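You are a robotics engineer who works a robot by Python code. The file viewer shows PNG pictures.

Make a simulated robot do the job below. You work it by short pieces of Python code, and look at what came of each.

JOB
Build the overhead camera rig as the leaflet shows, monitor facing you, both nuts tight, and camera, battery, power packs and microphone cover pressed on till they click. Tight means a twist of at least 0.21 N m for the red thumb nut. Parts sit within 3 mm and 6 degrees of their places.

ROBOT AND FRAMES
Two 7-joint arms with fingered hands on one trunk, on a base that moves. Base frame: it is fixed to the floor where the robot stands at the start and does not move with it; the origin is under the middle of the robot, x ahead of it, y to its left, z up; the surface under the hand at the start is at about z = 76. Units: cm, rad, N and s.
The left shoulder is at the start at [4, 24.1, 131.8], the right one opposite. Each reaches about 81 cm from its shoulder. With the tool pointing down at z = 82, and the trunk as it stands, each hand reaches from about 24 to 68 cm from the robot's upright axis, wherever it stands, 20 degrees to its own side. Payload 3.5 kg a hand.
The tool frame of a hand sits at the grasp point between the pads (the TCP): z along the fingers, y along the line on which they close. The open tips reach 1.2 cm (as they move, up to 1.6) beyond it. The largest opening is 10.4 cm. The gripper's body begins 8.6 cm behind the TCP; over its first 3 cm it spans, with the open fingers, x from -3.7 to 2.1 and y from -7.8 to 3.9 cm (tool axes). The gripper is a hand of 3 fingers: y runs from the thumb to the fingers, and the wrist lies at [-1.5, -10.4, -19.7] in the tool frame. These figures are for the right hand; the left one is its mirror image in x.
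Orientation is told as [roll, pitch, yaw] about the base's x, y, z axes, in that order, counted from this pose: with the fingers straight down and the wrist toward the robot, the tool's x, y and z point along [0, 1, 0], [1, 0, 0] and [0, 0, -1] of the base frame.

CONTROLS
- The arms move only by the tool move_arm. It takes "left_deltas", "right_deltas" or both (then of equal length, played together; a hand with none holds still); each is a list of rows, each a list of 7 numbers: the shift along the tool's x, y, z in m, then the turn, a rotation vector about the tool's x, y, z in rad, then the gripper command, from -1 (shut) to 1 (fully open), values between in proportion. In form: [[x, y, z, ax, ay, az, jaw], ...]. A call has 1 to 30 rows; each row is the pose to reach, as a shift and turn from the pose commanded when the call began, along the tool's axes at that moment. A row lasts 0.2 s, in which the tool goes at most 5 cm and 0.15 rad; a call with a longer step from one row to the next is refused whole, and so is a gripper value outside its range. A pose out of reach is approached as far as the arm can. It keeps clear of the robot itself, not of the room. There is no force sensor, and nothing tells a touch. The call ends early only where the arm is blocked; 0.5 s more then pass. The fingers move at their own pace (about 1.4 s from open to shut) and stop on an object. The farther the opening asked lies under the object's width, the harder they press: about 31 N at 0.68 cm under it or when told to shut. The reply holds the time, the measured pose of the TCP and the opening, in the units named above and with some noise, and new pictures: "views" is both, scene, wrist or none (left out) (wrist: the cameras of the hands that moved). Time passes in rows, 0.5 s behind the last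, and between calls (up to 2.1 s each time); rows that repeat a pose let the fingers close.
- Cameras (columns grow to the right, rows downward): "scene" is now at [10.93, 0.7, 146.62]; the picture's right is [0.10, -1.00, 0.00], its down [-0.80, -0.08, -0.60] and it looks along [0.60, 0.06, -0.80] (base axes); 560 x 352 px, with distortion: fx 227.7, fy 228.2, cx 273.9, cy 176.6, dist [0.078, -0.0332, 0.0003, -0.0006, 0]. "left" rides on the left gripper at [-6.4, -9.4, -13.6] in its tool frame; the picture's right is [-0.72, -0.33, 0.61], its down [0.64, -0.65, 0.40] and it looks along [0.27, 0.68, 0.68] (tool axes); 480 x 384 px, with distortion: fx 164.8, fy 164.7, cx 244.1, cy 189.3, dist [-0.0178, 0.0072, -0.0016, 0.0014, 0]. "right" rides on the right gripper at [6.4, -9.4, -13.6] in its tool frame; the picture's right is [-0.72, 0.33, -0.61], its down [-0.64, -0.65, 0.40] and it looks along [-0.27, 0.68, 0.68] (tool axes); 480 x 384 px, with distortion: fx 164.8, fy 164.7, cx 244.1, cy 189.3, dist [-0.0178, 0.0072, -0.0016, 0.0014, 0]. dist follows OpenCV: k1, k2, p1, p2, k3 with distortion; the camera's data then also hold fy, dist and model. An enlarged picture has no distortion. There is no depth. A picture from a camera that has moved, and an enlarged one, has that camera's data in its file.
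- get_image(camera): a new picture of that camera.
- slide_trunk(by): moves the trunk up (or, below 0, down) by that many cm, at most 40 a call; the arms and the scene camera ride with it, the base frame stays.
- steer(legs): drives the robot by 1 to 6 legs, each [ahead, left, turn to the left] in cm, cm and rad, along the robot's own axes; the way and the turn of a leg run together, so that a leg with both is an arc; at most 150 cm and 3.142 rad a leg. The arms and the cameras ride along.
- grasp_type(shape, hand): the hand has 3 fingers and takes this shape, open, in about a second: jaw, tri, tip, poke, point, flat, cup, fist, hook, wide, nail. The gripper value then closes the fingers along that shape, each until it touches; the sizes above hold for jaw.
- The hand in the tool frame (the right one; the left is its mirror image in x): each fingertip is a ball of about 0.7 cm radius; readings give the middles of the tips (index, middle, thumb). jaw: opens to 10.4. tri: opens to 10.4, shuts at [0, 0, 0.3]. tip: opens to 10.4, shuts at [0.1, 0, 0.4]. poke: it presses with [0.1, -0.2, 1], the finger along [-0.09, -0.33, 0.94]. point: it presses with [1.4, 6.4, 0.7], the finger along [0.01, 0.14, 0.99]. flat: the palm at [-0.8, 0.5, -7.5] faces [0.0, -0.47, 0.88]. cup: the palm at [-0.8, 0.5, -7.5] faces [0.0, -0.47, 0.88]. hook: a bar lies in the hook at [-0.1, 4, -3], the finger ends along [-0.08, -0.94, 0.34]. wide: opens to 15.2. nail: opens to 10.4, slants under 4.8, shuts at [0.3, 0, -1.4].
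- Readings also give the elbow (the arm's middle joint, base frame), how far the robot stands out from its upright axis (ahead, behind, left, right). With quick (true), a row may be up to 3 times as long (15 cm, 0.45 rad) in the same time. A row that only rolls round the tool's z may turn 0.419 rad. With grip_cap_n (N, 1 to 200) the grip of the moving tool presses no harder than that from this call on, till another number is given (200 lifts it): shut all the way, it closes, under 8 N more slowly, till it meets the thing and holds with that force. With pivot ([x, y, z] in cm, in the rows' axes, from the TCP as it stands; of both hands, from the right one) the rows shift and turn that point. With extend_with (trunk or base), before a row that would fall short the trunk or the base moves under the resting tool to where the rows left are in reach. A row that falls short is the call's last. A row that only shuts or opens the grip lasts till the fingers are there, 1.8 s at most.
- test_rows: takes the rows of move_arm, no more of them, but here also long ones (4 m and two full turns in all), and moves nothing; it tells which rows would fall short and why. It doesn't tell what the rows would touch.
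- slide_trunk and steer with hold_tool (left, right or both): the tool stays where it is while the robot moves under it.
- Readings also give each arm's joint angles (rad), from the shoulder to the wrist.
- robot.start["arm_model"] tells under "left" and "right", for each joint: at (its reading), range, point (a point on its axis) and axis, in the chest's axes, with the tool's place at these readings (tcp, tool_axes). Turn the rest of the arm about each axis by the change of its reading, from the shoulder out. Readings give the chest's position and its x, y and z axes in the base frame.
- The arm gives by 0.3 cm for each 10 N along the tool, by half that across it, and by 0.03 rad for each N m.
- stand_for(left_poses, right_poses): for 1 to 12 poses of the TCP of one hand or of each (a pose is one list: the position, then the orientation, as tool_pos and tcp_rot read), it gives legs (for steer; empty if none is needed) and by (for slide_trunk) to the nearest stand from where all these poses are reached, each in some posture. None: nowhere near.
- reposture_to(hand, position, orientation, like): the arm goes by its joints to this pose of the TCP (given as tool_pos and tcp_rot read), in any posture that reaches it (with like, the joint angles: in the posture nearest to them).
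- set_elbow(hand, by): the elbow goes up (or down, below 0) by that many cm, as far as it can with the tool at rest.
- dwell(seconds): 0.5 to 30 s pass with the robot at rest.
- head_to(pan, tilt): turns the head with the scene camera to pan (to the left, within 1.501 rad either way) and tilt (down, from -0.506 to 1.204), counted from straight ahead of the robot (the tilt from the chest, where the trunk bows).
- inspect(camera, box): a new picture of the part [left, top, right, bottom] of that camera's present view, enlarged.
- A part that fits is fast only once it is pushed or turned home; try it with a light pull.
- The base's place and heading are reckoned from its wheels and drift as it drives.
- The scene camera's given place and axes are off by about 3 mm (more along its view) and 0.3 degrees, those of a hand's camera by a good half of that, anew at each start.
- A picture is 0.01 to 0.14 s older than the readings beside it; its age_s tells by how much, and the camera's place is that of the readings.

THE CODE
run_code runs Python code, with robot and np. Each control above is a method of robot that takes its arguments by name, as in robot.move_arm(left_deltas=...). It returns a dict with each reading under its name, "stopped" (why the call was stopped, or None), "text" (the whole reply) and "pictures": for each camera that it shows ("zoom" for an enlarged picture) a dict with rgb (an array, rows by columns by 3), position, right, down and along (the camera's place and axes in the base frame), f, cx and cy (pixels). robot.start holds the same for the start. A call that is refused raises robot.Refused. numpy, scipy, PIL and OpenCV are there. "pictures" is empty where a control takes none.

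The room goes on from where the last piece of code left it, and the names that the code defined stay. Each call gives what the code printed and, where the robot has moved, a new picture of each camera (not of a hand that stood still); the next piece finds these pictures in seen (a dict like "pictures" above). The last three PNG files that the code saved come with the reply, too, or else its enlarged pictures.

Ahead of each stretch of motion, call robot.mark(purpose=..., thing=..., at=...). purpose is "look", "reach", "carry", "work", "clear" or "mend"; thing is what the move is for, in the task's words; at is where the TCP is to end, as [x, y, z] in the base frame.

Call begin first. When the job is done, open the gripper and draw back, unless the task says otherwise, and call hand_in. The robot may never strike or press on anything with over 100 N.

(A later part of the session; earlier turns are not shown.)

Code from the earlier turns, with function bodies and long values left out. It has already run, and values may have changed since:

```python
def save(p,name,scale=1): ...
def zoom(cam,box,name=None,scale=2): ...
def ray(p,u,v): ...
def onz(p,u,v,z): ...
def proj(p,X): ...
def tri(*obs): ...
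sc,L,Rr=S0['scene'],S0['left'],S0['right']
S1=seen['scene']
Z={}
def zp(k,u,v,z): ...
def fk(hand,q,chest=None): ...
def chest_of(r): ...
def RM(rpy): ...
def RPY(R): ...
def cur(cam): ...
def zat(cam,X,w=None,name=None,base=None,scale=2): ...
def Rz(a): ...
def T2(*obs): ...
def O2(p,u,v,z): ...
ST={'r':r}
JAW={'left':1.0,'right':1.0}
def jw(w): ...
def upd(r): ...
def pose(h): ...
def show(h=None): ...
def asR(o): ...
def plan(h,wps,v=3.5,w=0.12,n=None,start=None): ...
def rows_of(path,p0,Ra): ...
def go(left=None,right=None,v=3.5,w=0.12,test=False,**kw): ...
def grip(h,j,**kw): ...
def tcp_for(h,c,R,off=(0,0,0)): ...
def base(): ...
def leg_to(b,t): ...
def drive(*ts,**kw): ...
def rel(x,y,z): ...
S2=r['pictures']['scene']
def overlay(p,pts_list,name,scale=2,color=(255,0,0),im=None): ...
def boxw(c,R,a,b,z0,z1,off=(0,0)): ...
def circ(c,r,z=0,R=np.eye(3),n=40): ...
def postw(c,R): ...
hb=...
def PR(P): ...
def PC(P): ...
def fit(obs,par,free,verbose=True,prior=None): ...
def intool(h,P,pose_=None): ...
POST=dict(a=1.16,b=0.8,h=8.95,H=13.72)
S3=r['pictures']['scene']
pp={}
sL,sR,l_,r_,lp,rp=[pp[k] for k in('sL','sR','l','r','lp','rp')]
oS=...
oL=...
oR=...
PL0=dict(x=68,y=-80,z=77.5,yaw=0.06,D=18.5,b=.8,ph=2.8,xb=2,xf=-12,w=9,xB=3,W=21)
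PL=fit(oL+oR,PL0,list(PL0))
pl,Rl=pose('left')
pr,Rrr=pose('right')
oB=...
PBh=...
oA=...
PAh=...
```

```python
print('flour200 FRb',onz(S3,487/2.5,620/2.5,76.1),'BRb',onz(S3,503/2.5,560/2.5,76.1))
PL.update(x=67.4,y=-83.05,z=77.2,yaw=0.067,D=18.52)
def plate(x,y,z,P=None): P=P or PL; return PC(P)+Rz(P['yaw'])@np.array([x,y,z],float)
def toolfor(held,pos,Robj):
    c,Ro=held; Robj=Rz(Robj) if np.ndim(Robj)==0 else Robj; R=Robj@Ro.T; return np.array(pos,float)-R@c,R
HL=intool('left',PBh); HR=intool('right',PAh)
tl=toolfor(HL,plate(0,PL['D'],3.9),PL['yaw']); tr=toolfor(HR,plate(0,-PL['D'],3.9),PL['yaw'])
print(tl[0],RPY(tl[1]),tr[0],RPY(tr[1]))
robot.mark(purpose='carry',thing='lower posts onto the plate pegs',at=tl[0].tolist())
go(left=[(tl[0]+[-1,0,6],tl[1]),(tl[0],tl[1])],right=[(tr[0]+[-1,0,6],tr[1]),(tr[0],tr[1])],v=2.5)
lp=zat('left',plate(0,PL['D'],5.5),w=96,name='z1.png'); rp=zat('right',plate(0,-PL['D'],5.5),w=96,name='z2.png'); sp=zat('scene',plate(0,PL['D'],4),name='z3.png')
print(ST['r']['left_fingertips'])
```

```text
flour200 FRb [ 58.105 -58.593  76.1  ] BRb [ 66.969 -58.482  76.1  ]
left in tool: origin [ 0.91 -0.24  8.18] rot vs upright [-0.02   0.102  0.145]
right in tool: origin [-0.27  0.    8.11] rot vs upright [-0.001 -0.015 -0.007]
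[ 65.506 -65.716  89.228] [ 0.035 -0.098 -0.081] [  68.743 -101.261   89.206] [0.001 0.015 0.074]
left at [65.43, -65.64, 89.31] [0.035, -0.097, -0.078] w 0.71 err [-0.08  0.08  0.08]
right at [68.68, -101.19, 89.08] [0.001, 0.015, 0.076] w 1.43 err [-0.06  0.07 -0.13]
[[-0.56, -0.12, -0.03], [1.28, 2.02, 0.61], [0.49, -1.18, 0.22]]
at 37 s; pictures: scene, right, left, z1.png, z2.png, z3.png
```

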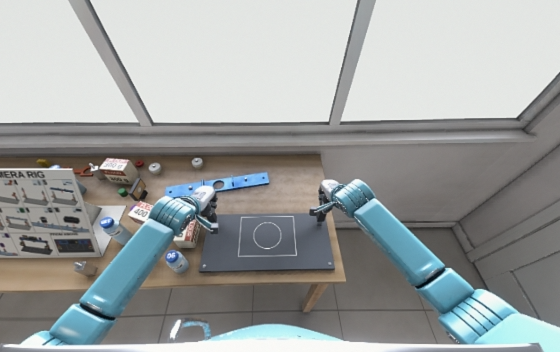

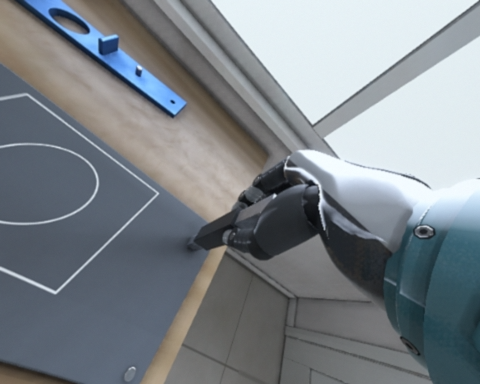

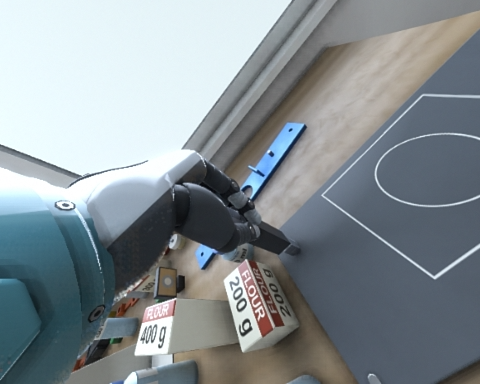

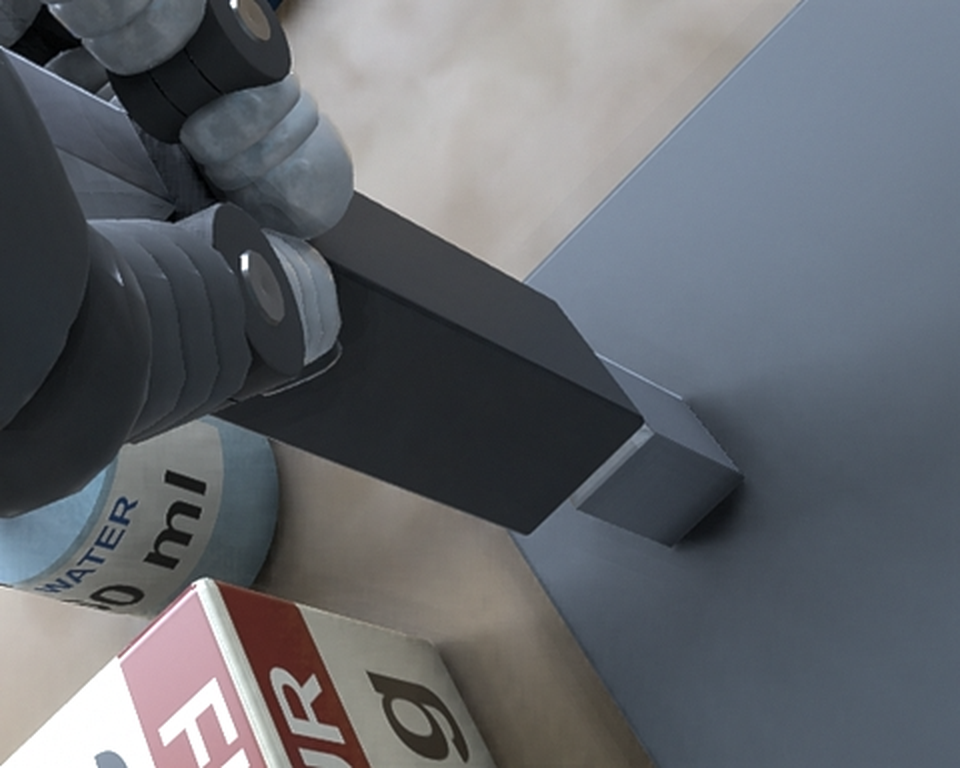

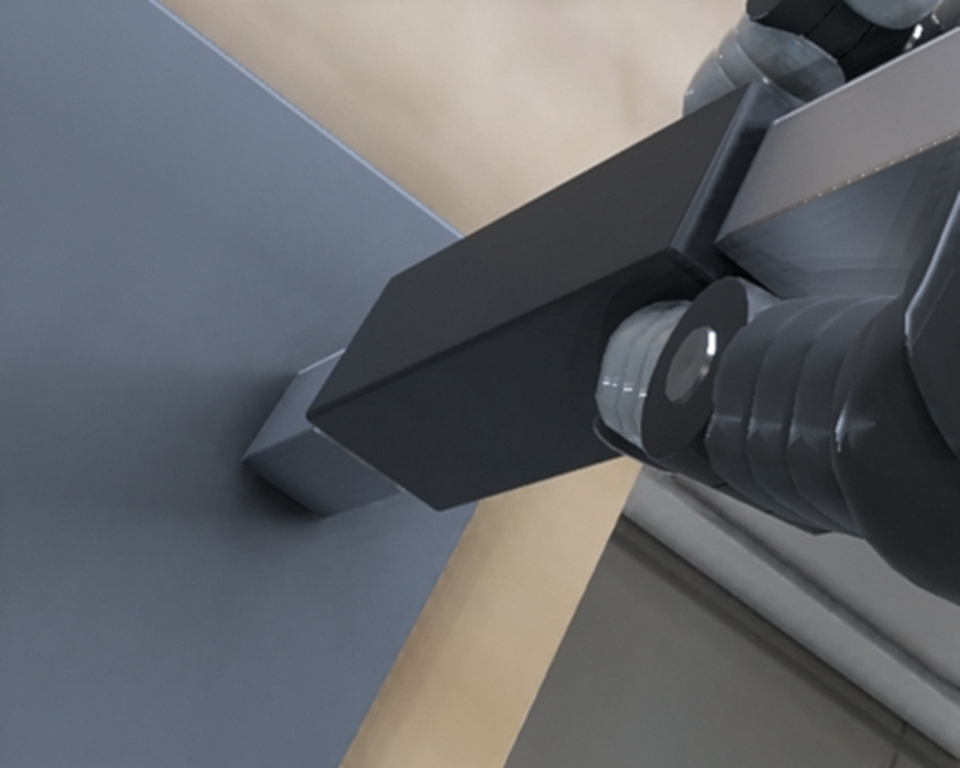

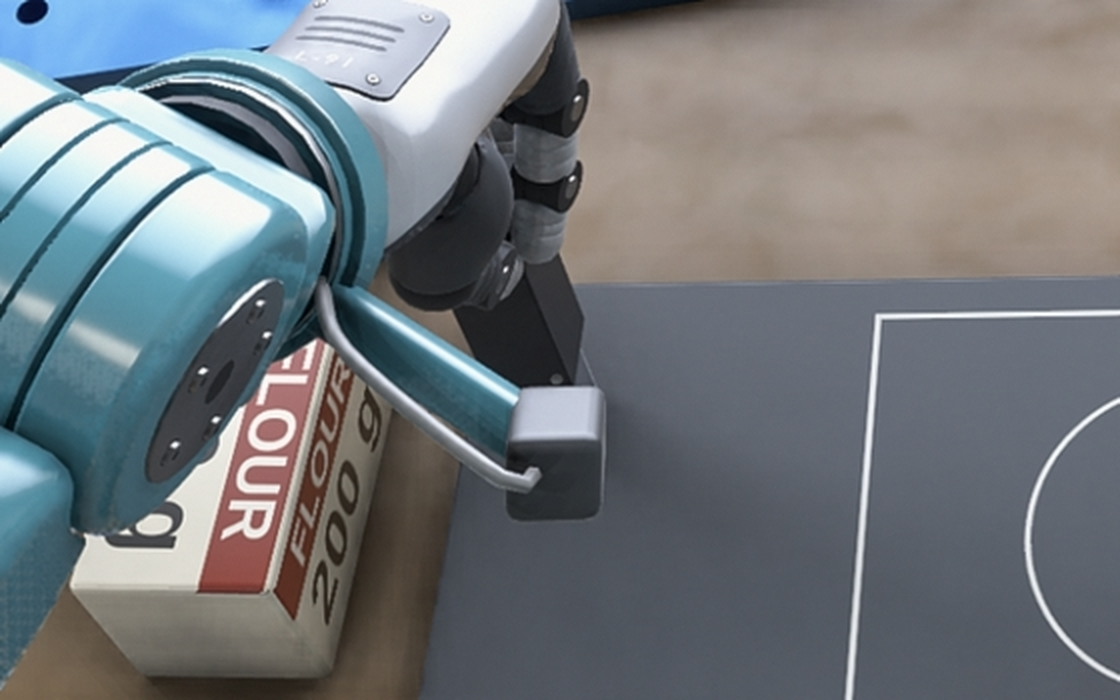

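```python
pl,Rl=pose('left'); pr,Rrr=pose('right')
oB=[(lp,'-a,-a,0',645,420),(lp,'-a,a,0',528,536),(lp,'a,-a,0',554,299),(lp,['a,-a,0','a,-a,h'],357,191),(lp,['-a,-a,0','-a,-a,h'],335,263),(lp,['-a,a,0','-a,a,h'],214,415),(lp,'-b,-b,h',175,208),(lp,['b,-b,h','b,-b,H'],5,48)]
PBh=fit(oB,dict(POST,x=pl[0],y=pl[1],z=pl[2]-8,yaw=0.08,rx=0,ry=0),['x','y','z','yaw','rx','ry'],prior={'z':(pl[2]-8.18,0.5)}); HL=intool('left',PBh)
oA=[(rp,'-a,a,0',306,416),(rp,'-a,-a,0',440,512),(rp,'a,a,0',394,276),(rp,'a,a,h',753,80),(rp,'-a,a,h',670,250),(rp,'-b,b,h',716,243),(rp,['-a,-a,0','-a,-a,h'],620,458),(rp,['b,b,h','b,b,H'],955,29)]
PAh=fit(oA,dict(POST,x=pr[0],y=pr[1],z=pr[2]-8,yaw=0.08,rx=0,ry=0),['x','y','z','yaw','rx','ry'],prior={'z':(pr[2]-8.1,0.5)}); HR=intool('right',PAh)
PEG=dict(b=0.8,ph=2.77,z=77.2,yaw=0.067)
gl=fit([(lp,'-b,-b,0',743,474),(lp,'-b,b,0',674,548),(lp,'b,-b,0',685,399),(lp,'-b,b,ph',577,508),(lp,'-b,-b,ph',652,431),(lp,['b,-b,0','b,-b,ph'],600,356)],dict(PEG,x=66,y=-64),['x','y'])
gr=fit([(rp,'-b,b,0',243,460),(rp,'-b,-b,0',322,518),(rp,'b,b,0',298,374),(rp,['b,b,0','b,b,ph'],343,351),(rp,['-b,-b,0','-b,-b,ph'],402,491)],dict(PEG,x=68,y=-101),['x','y'])
print(plate(0,18.52,0),plate(0,-18.52,0))
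Z['k']=zoom('scene',[75,148,175,210],'z1.png')
Z['l']=zoom('left',[70,225,230,353],'z2.png')
```

```text
{'a': 1.16, 'b': 0.8, 'h': 8.95, 'H': 13.72, 'x': 66.16, 'y': -64.513, 'z': 81.129, 'yaw': 0.073, 'rx': -0.0, 'ry': 0.002} sd {'x': 0.035, 'y': 0.025, 'z': 0.055, 'yaw': 0.01, 'rx': 0.003, 'ry': 0.005} 
 res cm [[0.02, 0.0], [0.0, -0.01], [-0.01, 0.0], [0.0, 0.0], [0.02, 0.0], [0.01, 0.0], [0.01, -0.03], [0.0, 0.0], [-0.0, 0.0]]
left in tool: origin [ 0.89 -0.16  8.24] rot vs upright [-0.02   0.103  0.148]
{'a': 1.16, 'b': 0.8, 'h': 8.95, 'H': 13.72, 'x': 68.671, 'y': -101.365, 'z': 80.979, 'yaw': 0.069, 'rx': 0.001, 'ry': 0.001} sd {'x': 0.028, 'y': 0.023, 'z': 0.055, 'yaw': 0.009, 'rx': 0.003, 'ry': 0.003} 
 res cm [[-0.0, 0.01], [-0.0, -0.01], [0.0, 0.02], [0.04, -0.02], [0.01, 0.02], [-0.04, 0.01], [0.03, 0.0], [0.0, 0.0], [-0.0, 0.0]]
right in tool: origin [-0.18  0.1   8.1 ] rot vs upright [ 0.    -0.014 -0.007]
{'b': 0.8, 'ph': 2.77, 'z': 77.2, 'yaw': 0.067, 'x': 66.212, 'y': -64.579} sd {'x': 0.013, 'y': 0.013} 
 res cm [[0.03, 0.05], [-0.05, -0.02], [-0.05, -0.03], [-0.0, 0.0], [0.05, 0.03], [-0.03, 0.0]]
{'b': 0.8, 'ph': 2.77, 'z': 77.2, 'yaw': 0.067, 'x': 68.586, 'y': -101.437} sd {'x': 0.016, 'y': 0.015} 
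 res cm [[-0.04, 0.02], [0.03, 0.01], [0.01, -0.03], [0.02, 0.0], [-0.02, 0.0]]
[ 66.16  -64.572  77.2  ] [  68.64  -101.528   77.2  ]
at 37 s; pictures: z1.png, z2.png
```

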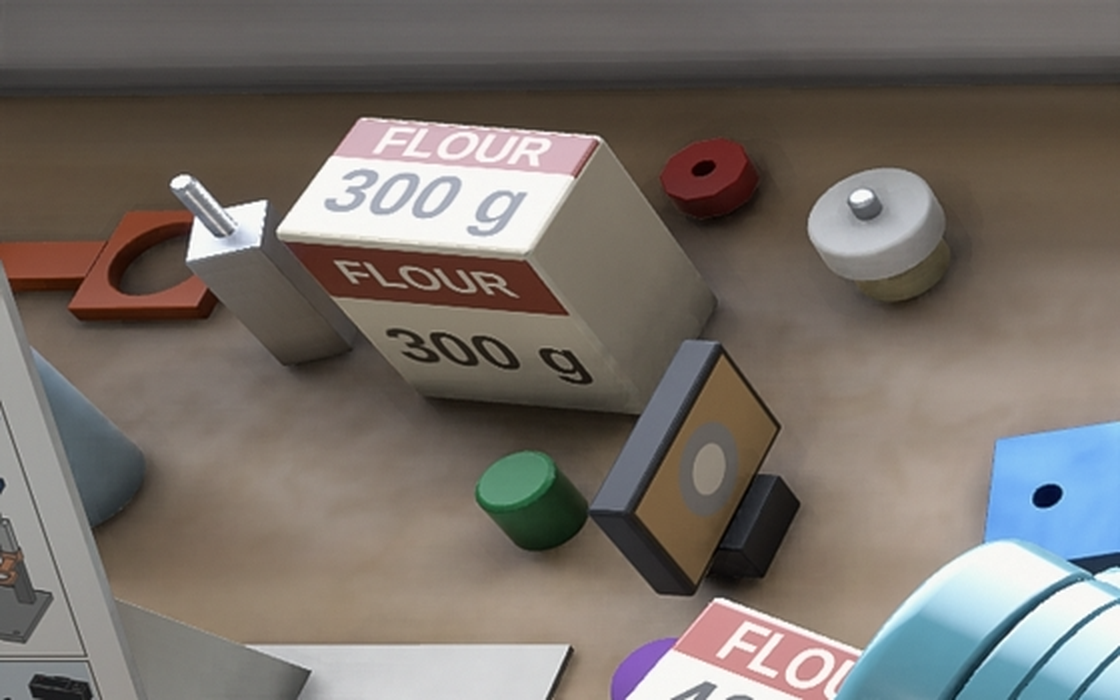

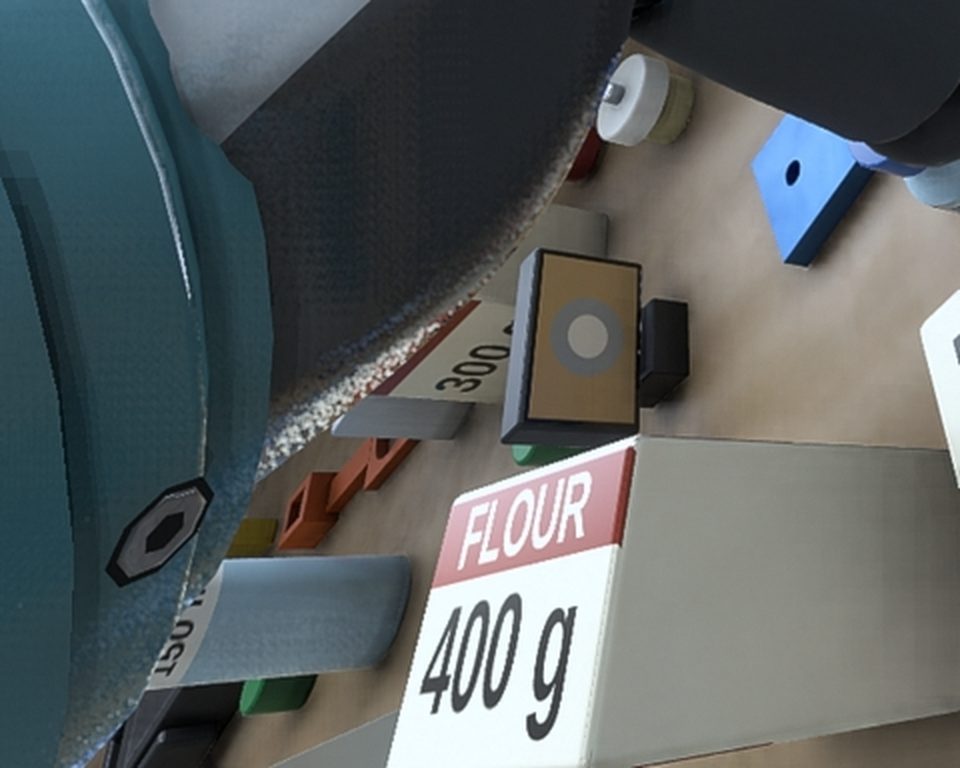

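```python
robot.mark(purpose='work',thing='lower posts onto the plate pegs',at=(pl+[0.05,-0.07,-3.9]).tolist())
dl=np.array([0.05,-0.07,0]); dr=np.array([-0.085,-0.07,0])
go(left=[(pl+dl+[0,0,-0.5],None),(pl+dl+[0,0,-1.7],None)],right=[(pr+dr+[0,0,-0.4],None),(pr+dr+[0,0,-1.6],None)],v=0.6)
def heldw(h,H,fn):
    p,R=pose(h); return fn(p+R@H[0],R@H[1])
lp=zat('left',plate(0,PL['D'],4.5),w=96); overlay(lp,heldw('left',HL,postw),'z1.png')
rp=zat('right',plate(0,-PL['D'],4.5),w=96); overlay(rp,heldw('right',HR,postw),'z2.png');
```

```text
left at [65.37, -65.69, 87.61] [0.035, -0.097, -0.078] w 0.71 err [-0.11  0.02  0.  ]
right at [68.63, -101.36, 87.57] [0.001, 0.015, 0.076] w 1.43 err [ 0.03 -0.1   0.09]
at 39 s; pictures: scene, right, left, z1.png, z2.png
```

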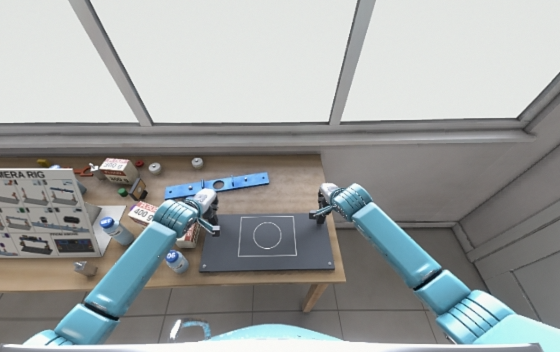

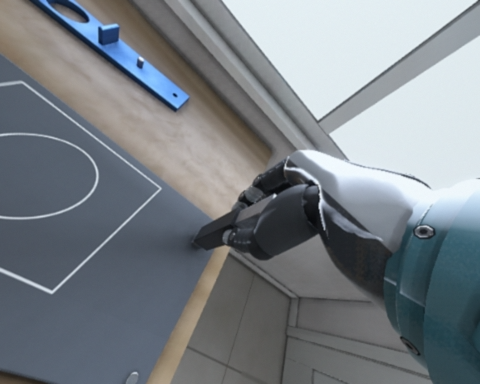

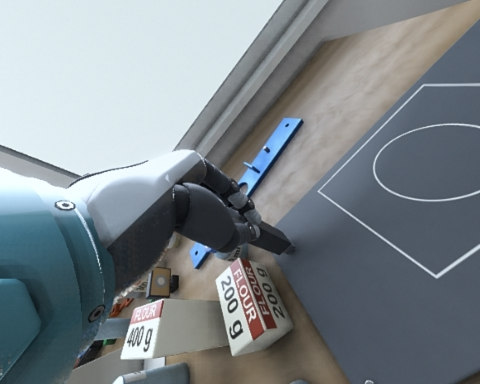

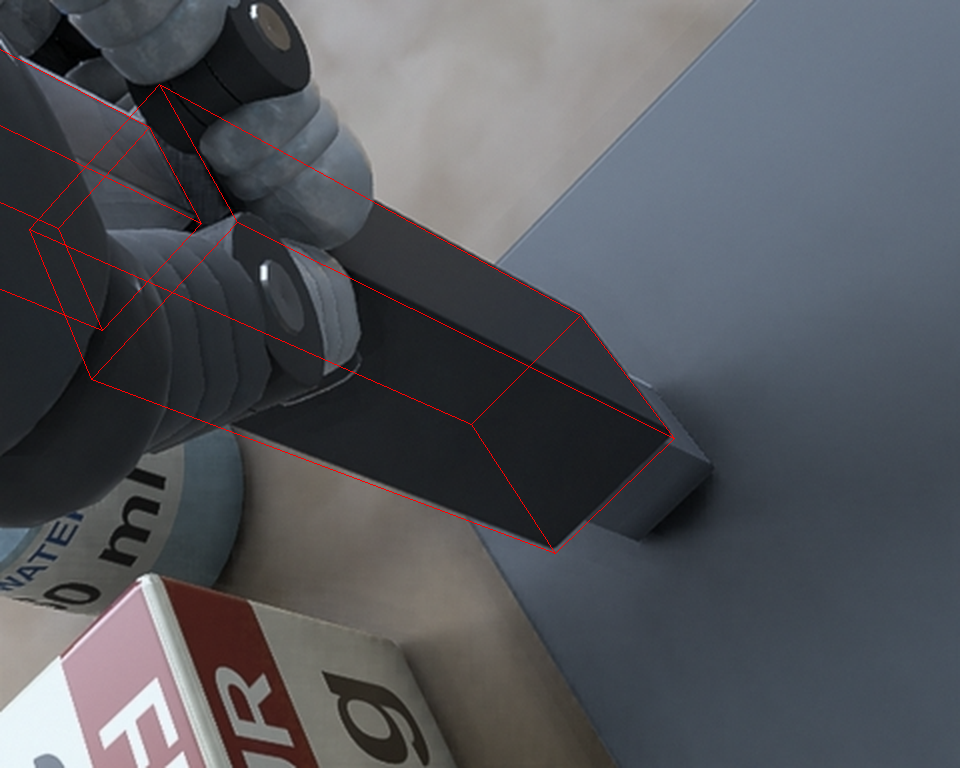

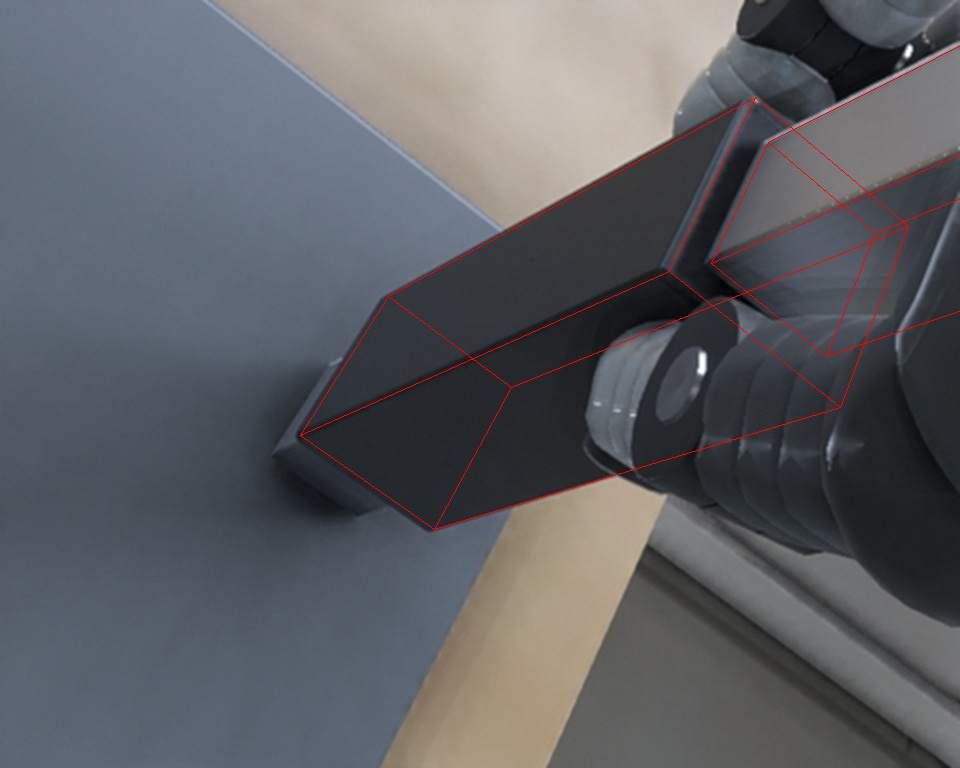

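```python
pl,Rl=pose('left'); pr,Rrr=pose('right')
go(left=[(pl+[0,0,-2.55],None)],right=[(pr+[0,0,-2.55],None)],v=0.7)
lp=zat('left',plate(0,PL['D'],3),w=96); overlay(lp,heldw('left',HL,postw),'z1.png')
rp=zat('right',plate(0,-PL['D'],3),w=96); overlay(rp,heldw('right',HR,postw),'z2.png');
print(ST['r']['left_fingertips'])
```

```text
left at [65.49, -65.7, 85.41] [0.037, -0.102, -0.078] w 0.9 err [ 0.12 -0.01  0.35]
right at [68.67, -101.41, 85.37] [0.003, 0.009, 0.074] w 1.44 err [ 0.04 -0.05  0.35]
[[-0.56, -0.12, -0.03], [1.32, 2.15, 0.6], [0.36, -0.96, 0.2]]
at 40 s; pictures: scene, right, left, z1.png, z2.png
```

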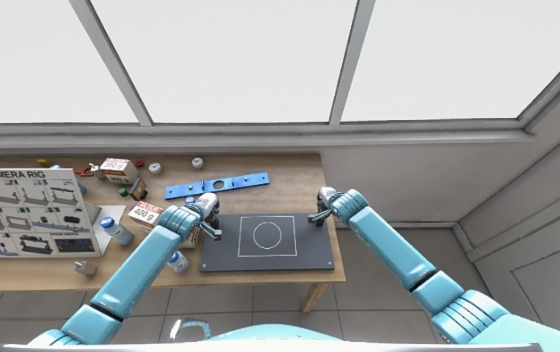

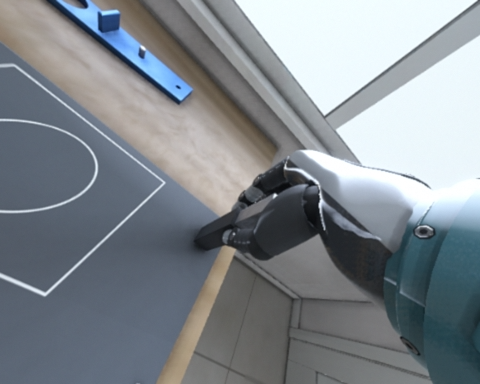

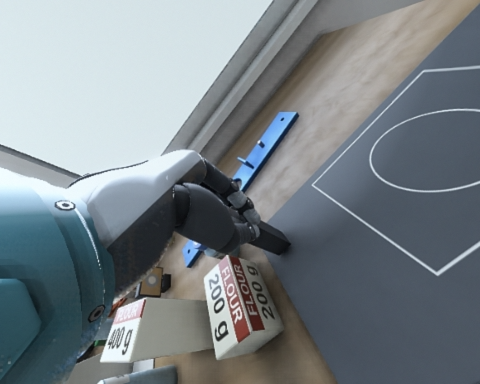

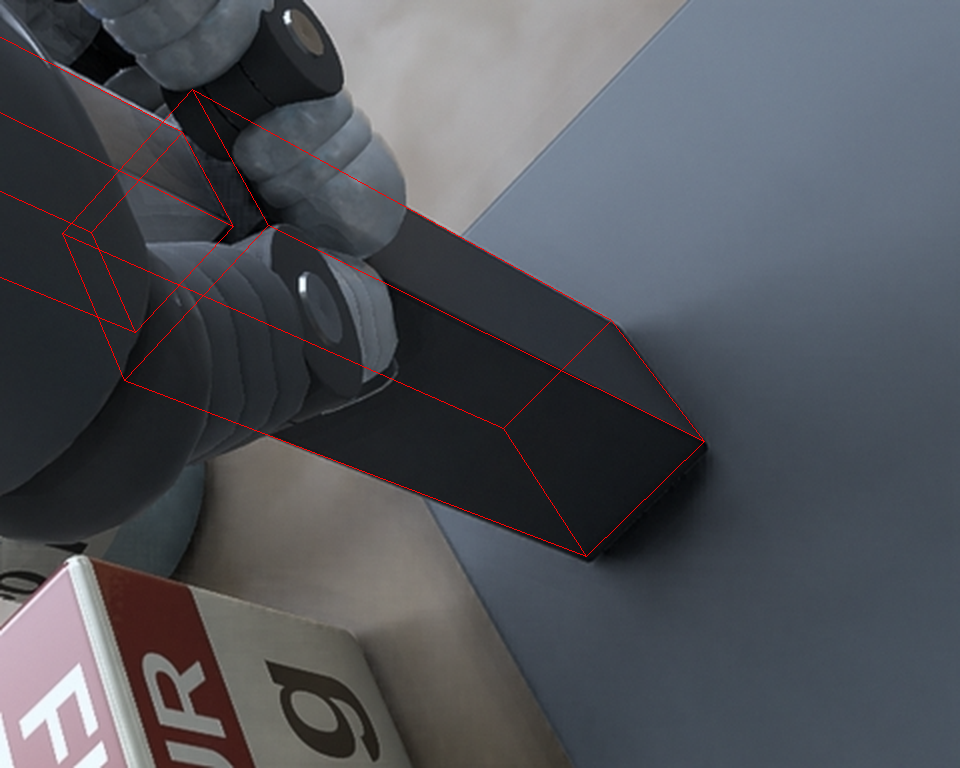

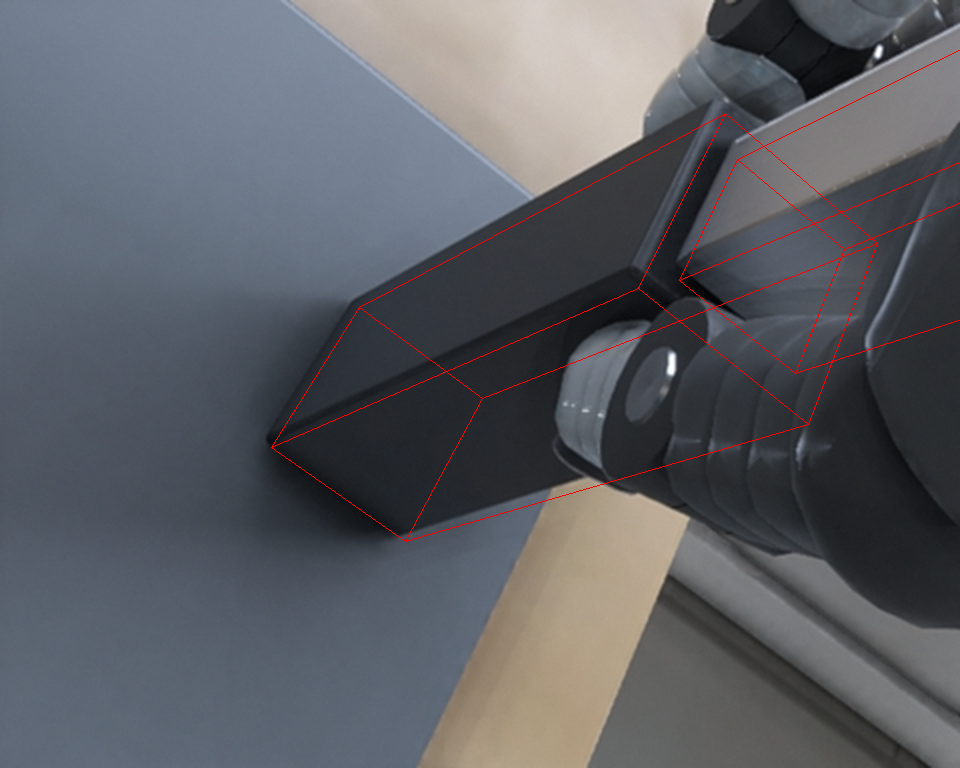

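```python
pl,Rl=pose('left'); pr,Rrr=pose('right')
robot.mark(purpose='clear',thing='lower posts',at=rel(40,19,104).tolist())
r=upd(robot.move_arm(left_deltas=[[0,0,-0.003,0,0,0,jw(5.5)]]*3,right_deltas=[[0,0,-0.003,0,0,0,jw(5.5)]]*3)); JAW['left']=JAW['right']=jw(5.5)
print(r['left_fingertips'],r['right_fingertips'])
```

```text
[[-0.65, 2.59, 0.3], [1.16, 3.24, 0.39], [0.0, -2.69, 0.18]] [[0.54, 2.8, 0.4], [-1.04, 2.84, 0.38], [-0.01, -3.09, 0.26]]
at 42 s; pictures: scene, right, left
```

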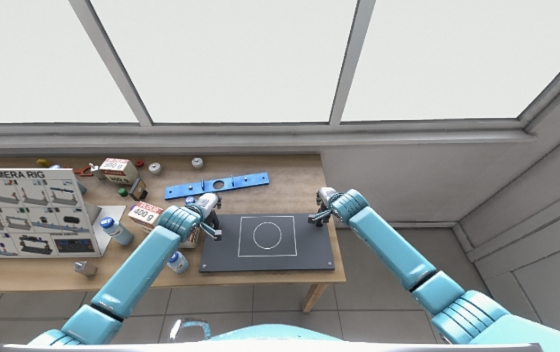

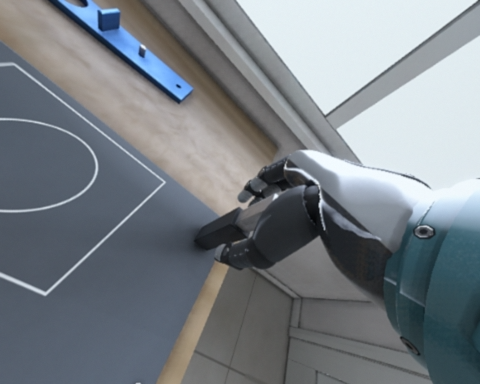

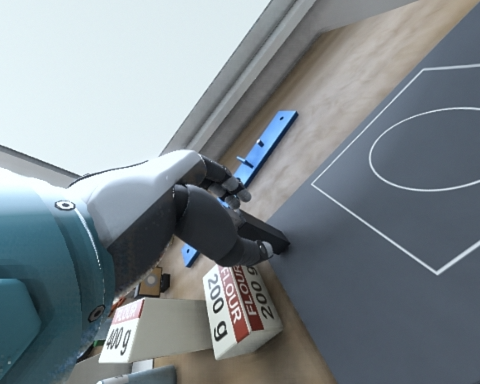

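```python
pl,Rl=pose('left'); pr,Rrr=pose('right'); hd=base()[2]
go(left=[(pl+[0.6,0.3,8.5],None),(rel(42,17,106),hd)],right=[(pr+[0,0,8.5],None),(rel(42,-18,106),hd)])
S4=cur('scene')
Z['m']=zoom('scene',[20,148,120,210],'z1.png')
Z['n']=zat('right',[82,-25,78],w=100,name='z2.png')
print(proj(cur('right'),[82,-25,78]))
Z['o']=zoom('scene',[185,195,345,285],'z3.png')
```

```text
left at [60.9, -68.56, 106.04] [0.001, -0.008, 0.043] w 5.42 err [0.1  0.15 0.04]
right at [62.42, -103.84, 106.0] [-0.006, 0.001, 0.051] w 5.5 err [ 0.01 -0.17  0.  ]
[-178.749 -136.092]
at 44 s; pictures: scene, right, left, z1.png, z2.png, z3.png
```

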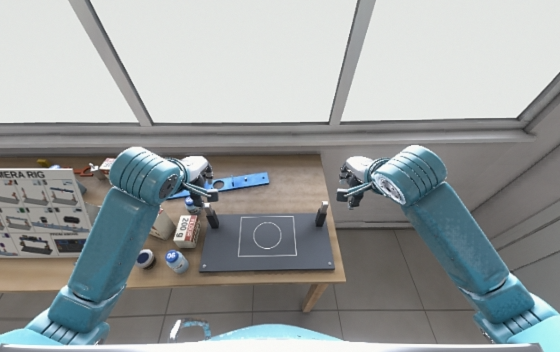

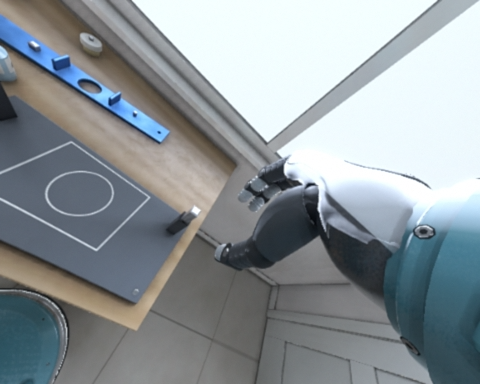

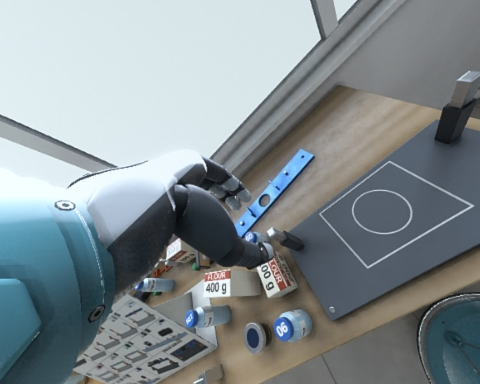

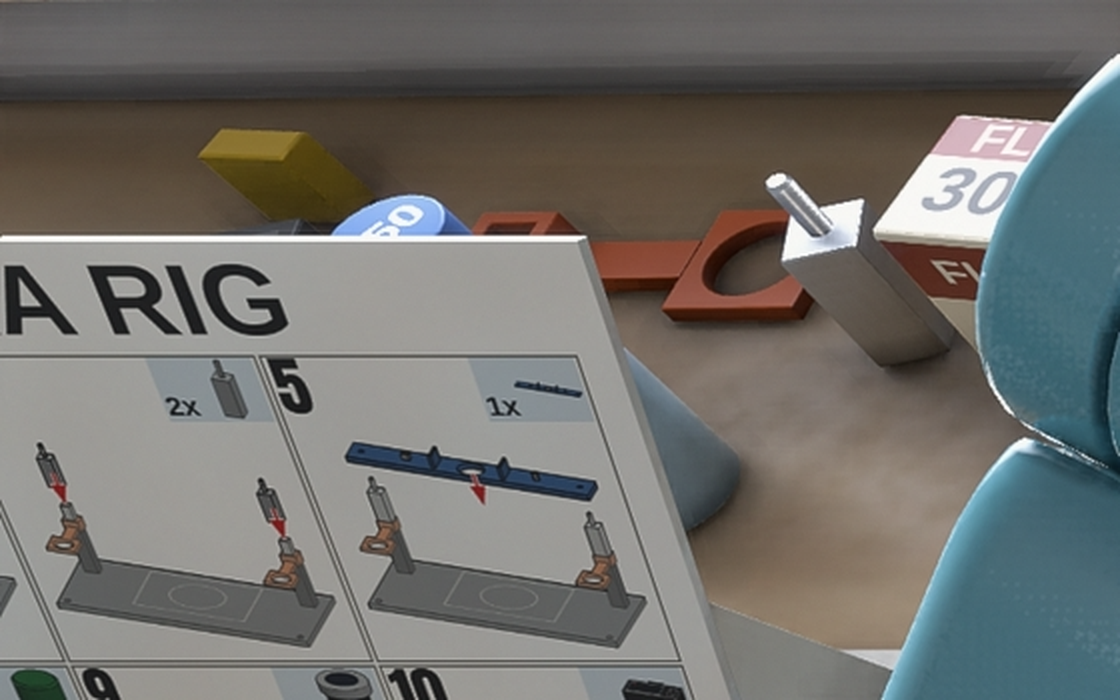

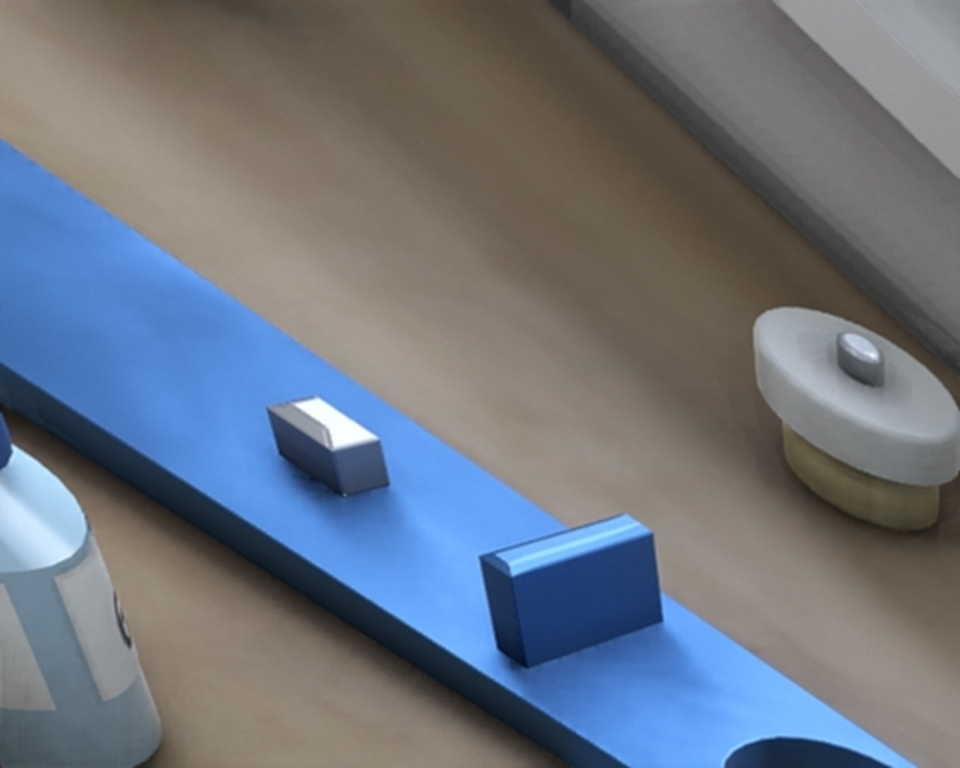

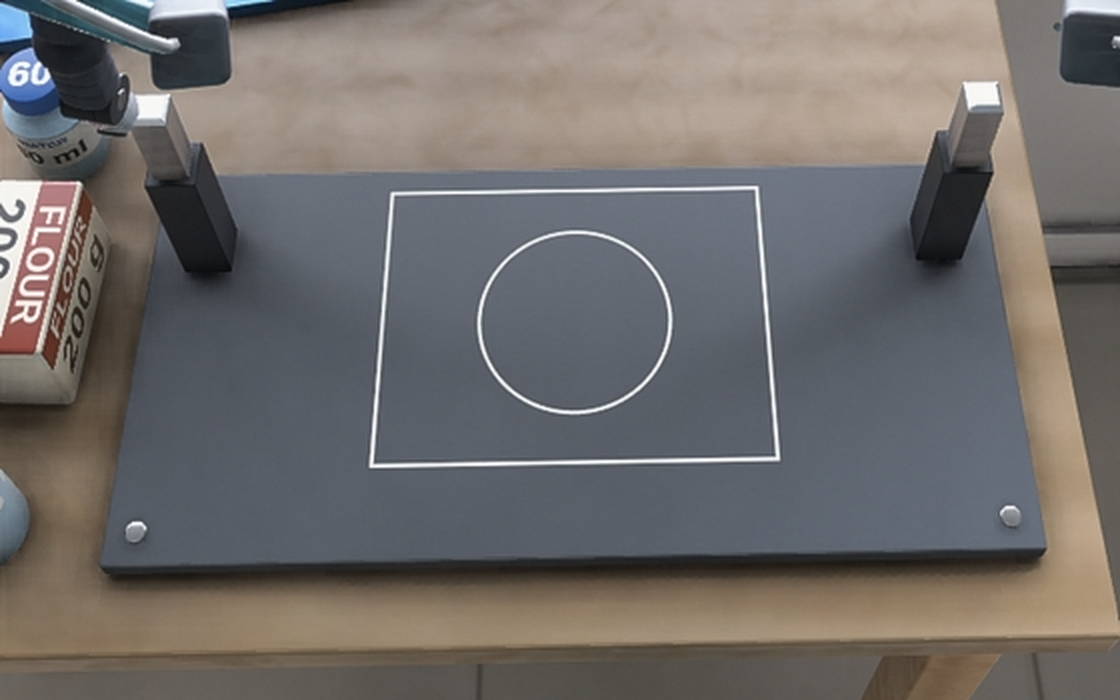

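```python
k,l,m=Z['k'],Z['l'],Z['m']; zt=76.2
def pr_(n,X): print(n,np.round(X[0],1),X[1]) if isinstance(X,tuple) else print(n,np.round(X,1))
pr_('arm2 ring FL',O2(m,674,321,zt)); pr_('arm2 ring FR',O2(k,208,319,zt)); pr_('arm2 ring BL top',O2(m,720,211,zt+.8)); pr_('arm2 sock BL',O2(m,486,212,zt+2.5));pr_('arm2 sock BR',O2(m,558,212,zt+2.5))
pr_('arm2 sock tri',T2((m,558,212),(l,311,473)))
pr_('upper2 FLb',O2(m,884,366,zt)); pr_('upper2 FRb',O2(m,950,348,zt)); pr_('upper2 top FR',T2((m,856,247),(l,334,430)))
pr_('flour300 FLb',O2(k,424,398,zt)); pr_('FRb',O2(k,640,416,zt)); pr_('BRb',O2(k,718,303,zt))
for z in(86,88,90): pr_('  top FR',O2(k,530,255,z))
pr_('nut2',O2(k,704,168,zt+1.2)); pr_('lamp2',O2(k,895,270,zt)); pr_('pack1',O2(k,546,515,zt)); pr_('pack1 top',O2(k,516,482,zt+2.6))
pr_('mon top near',T2((k,630,513),(l,523,422))); pr_('mon top far',T2((k,719,343),(l,538,249))); pr_('mon foot',T2((k,800,505),(l,688,302)))
pr_('bottle150',O2(m,685,470,zt)); pr_('bottle150 b',O2(l,385,610,zt))
for z in (88,89,90,91): pr_(' cap',O2(m,392,220,z))
pr_('pack2',O2(l,300,695,zt))
pr_('battery top',O2(m,255,145,zt+3.6))
pr_('leaflet TR',O2(m,586,237,102.6)); pr_('stand BR',O2(k,572,646,zt+.3)); pr_('support',O2(k,309,671,zt+.3))
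pr_('wall',O2(k,560,90,zt)); pr_('wall R',onz(S4,319,153.5,zt)); pr_('front edge',onz(S4,200,285.5,zt)); pr_('front edge',onz(S4,345,281.5,zt));pr_('front edge',onz(S4,10,291,zt))
print('old frame:'); g,h,i=Z['g'],Z['h'],Z['i']
pr_('arm1 sock FL top',T2((h,126,311),(i,333,213))); pr_('BL top',T2((h,128,264),(i,378,176))); pr_('BR top',T2((h,200,264),(i,439,231))); pr_('FLb',T2((h,127,353),(i,312,246)))
pr_('ring FL top',T2((h,330,363),(i,478,402))); pr_('ring BL top',T2((h,320,266),(i,542,329)));pr_('ring FLb',T2((h,331,375),(i,472,412)))
pr_('nut1 hole',T2((h,159,450),(i,255,329)))
pr_('bottle180 cap',T2((h,514,197),(i,752,312)))
pr_('arm2 sock FL',O2(g,722,204,78.6)); pr_('arm2 sock BL',O2(g,602,206,78.6)); pr_('arm2 sock FR',O2(g,836,103,78.6))
pr_('cam FL top',T2((h,690,413),(g,472,632))); pr_('cam BL top',O2(h,627,297,79.7)); pr_('cam FR top',O2(g,797,249,79.7)); pr_('cam BR top',O2(g,494,299,79.7))
pr_('batt',T2((h,825,152),(g,268,356)));pr_('batt',O2(h,738,149,79.8))
pr_('wall',O2(h,560,112,zt)); pr_('leaflet stand',O2(hb[1],440,510,zt))
```

```text
arm2 ring FL [86.4 -4.  76.2]
arm2 ring FR [86.7 -8.8 76.2]
arm2 ring BL top [91.1 -3.7 77. ]
arm2 sock BL [89.2  3.  78.7]
arm2 sock BR [89.4  0.4 78.7]
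arm2 sock tri [90.6  2.1 77.2] [0.04, 0.04]
upper2 FLb [ 84.8 -12.8  76.2]
upper2 FRb [ 85.7 -14.8  76.2]
upper2 top FR [ 84.5 -15.5  82.7] [0.57, 0.57]
flour300 FLb [ 83.5 -18.6  76.2]
FRb [ 83.1 -26.8  76.2]
BRb [ 88.4 -27.5  76.2]
  top FR [ 82.6 -28.1  86. ]
  top FR [ 81.  -29.8  88. ]
  top FR [ 79.4 -31.6  90. ]
nut2 [ 94.  -25.2  77.4]
lamp2 [ 90.3 -33.6  76.2]
pack1 [ 78.7 -25.4  76.2]
pack1 top [ 78.3 -25.8  78.8]
mon top near [ 75.3 -32.7  81.9] [0.07, 0.07]
mon top far [ 82.3 -32.9  82. ] [0.11, 0.11]
mon foot [ 80.5 -33.4  75. ] [0.15, 0.15]
bottle150 [79.9 -8.2 76.2]
bottle150 b [78.9 -9.2 76.2]
 cap [81.3 -5.4 88. ]
 cap [80.5 -6.7 89. ]
 cap [79.7 -7.9 90. ]
 cap [78.9 -9.2 91. ]
pack2 [78.8 -0.6 76.2]
battery top [91.1 12.3 79.8]
leaflet TR [ 69.4 -28.9 102.6]
stand BR [ 73.3 -28.9  76.5]
support [ 71.9 -20.5  76.5]
wall [ 98.9 -16.8  76.2]
wall R [ 104.9 -104.2   76.2]
front edge [ 46.7 -63.4  76.2]
front edge [  50.  -108.    76.2]
front edge [43.1 -7.6 76.2]
old frame:
arm1 sock FL top [83.7 34.5 76.5] [0.07, 0.07]
BL top [85.5 34.5 77.4] [0.07, 0.07]
BR top [85.6 31.8 77.4] [0.05, 0.05]
FLb [82.7 34.3 75.5] [0.08, 0.08]
ring FL top [82.6 26.7 75.7] [0.06, 0.06]
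ring BL top [87.2 27.  76. ] [0.11, 0.11]
ring FLb [82.3 26.6 75.5] [0.09, 0.09]
nut1 hole [77.5 33.1 76.7] [0.06, 0.06]
bottle180 cap [77.3 23.3 91.7] [0.01, 0.01]
arm2 sock FL [85.6  2.1 78.6]
arm2 sock BL [88.3  2.3 78.6]
arm2 sock FR [85.9 -0.6 78.6]
cam FL top [78.  15.  80.1] [0.01, 0.01]
cam BL top [83.4 16.6 79.7]
cam FR top [81.8  4.5 79.7]
cam BR top [87.   6.2 79.7]
batt [90.9  8.5 79.8] [0.03, 0.03]
batt [90.9 11.7 79.8]
wall [95.6 17.3 76.2]
leaflet stand [64.3 10.7 76.2]
at 44 s; pictures: none, as the robot has not moved
```

```python
print('udon TR',tri((sc,177,71.5),(S1,248/2.5,357/2.5)),'udon BR',onz(S2,686/2.5,484/2.5,76.3),onz(S1,331/2.5,508/2.5,76.3),'TR2',tri((sc,177,71.5),(S2,686/2.5,303/2.5)))
Z['s1']=zoom('scene',[290,105,384,164],'z1.png')
Z['s2']=zoom('right',[190,100,310,196],'z2.png')
Z['s3']=zoom('scene',[466,100,560,159],'z3.png')
for p,uv,nm in((sc,(200,310),'S0'),(S3,(190,322),'S3'),(S1,(160,328),'S1')): print(nm,ray(p,*uv))
```

```text
udon TR (array([ 90.394,  44.479, 100.714]), [0.02, 0.02]) udon BR [75.124 42.132 76.3  ] [75.862 43.391 76.3  ] TR2 (array([ 88.145,  43.207, 102.038]), [0.02, 0.02])
S0 (array([ 10.93,   0.7 , 146.62]), array([ 0.097,  0.275, -0.957]))
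S3 (array([ 29.62, -86.97, 152.87]), array([ 0.097,  0.296, -0.95 ]))
S1 (array([  8.09,  -2.15, 168.54]), array([ 0.157,  0.345, -0.925]))
at 44 s; pictures: z1.png, z2.png, z3.png
```

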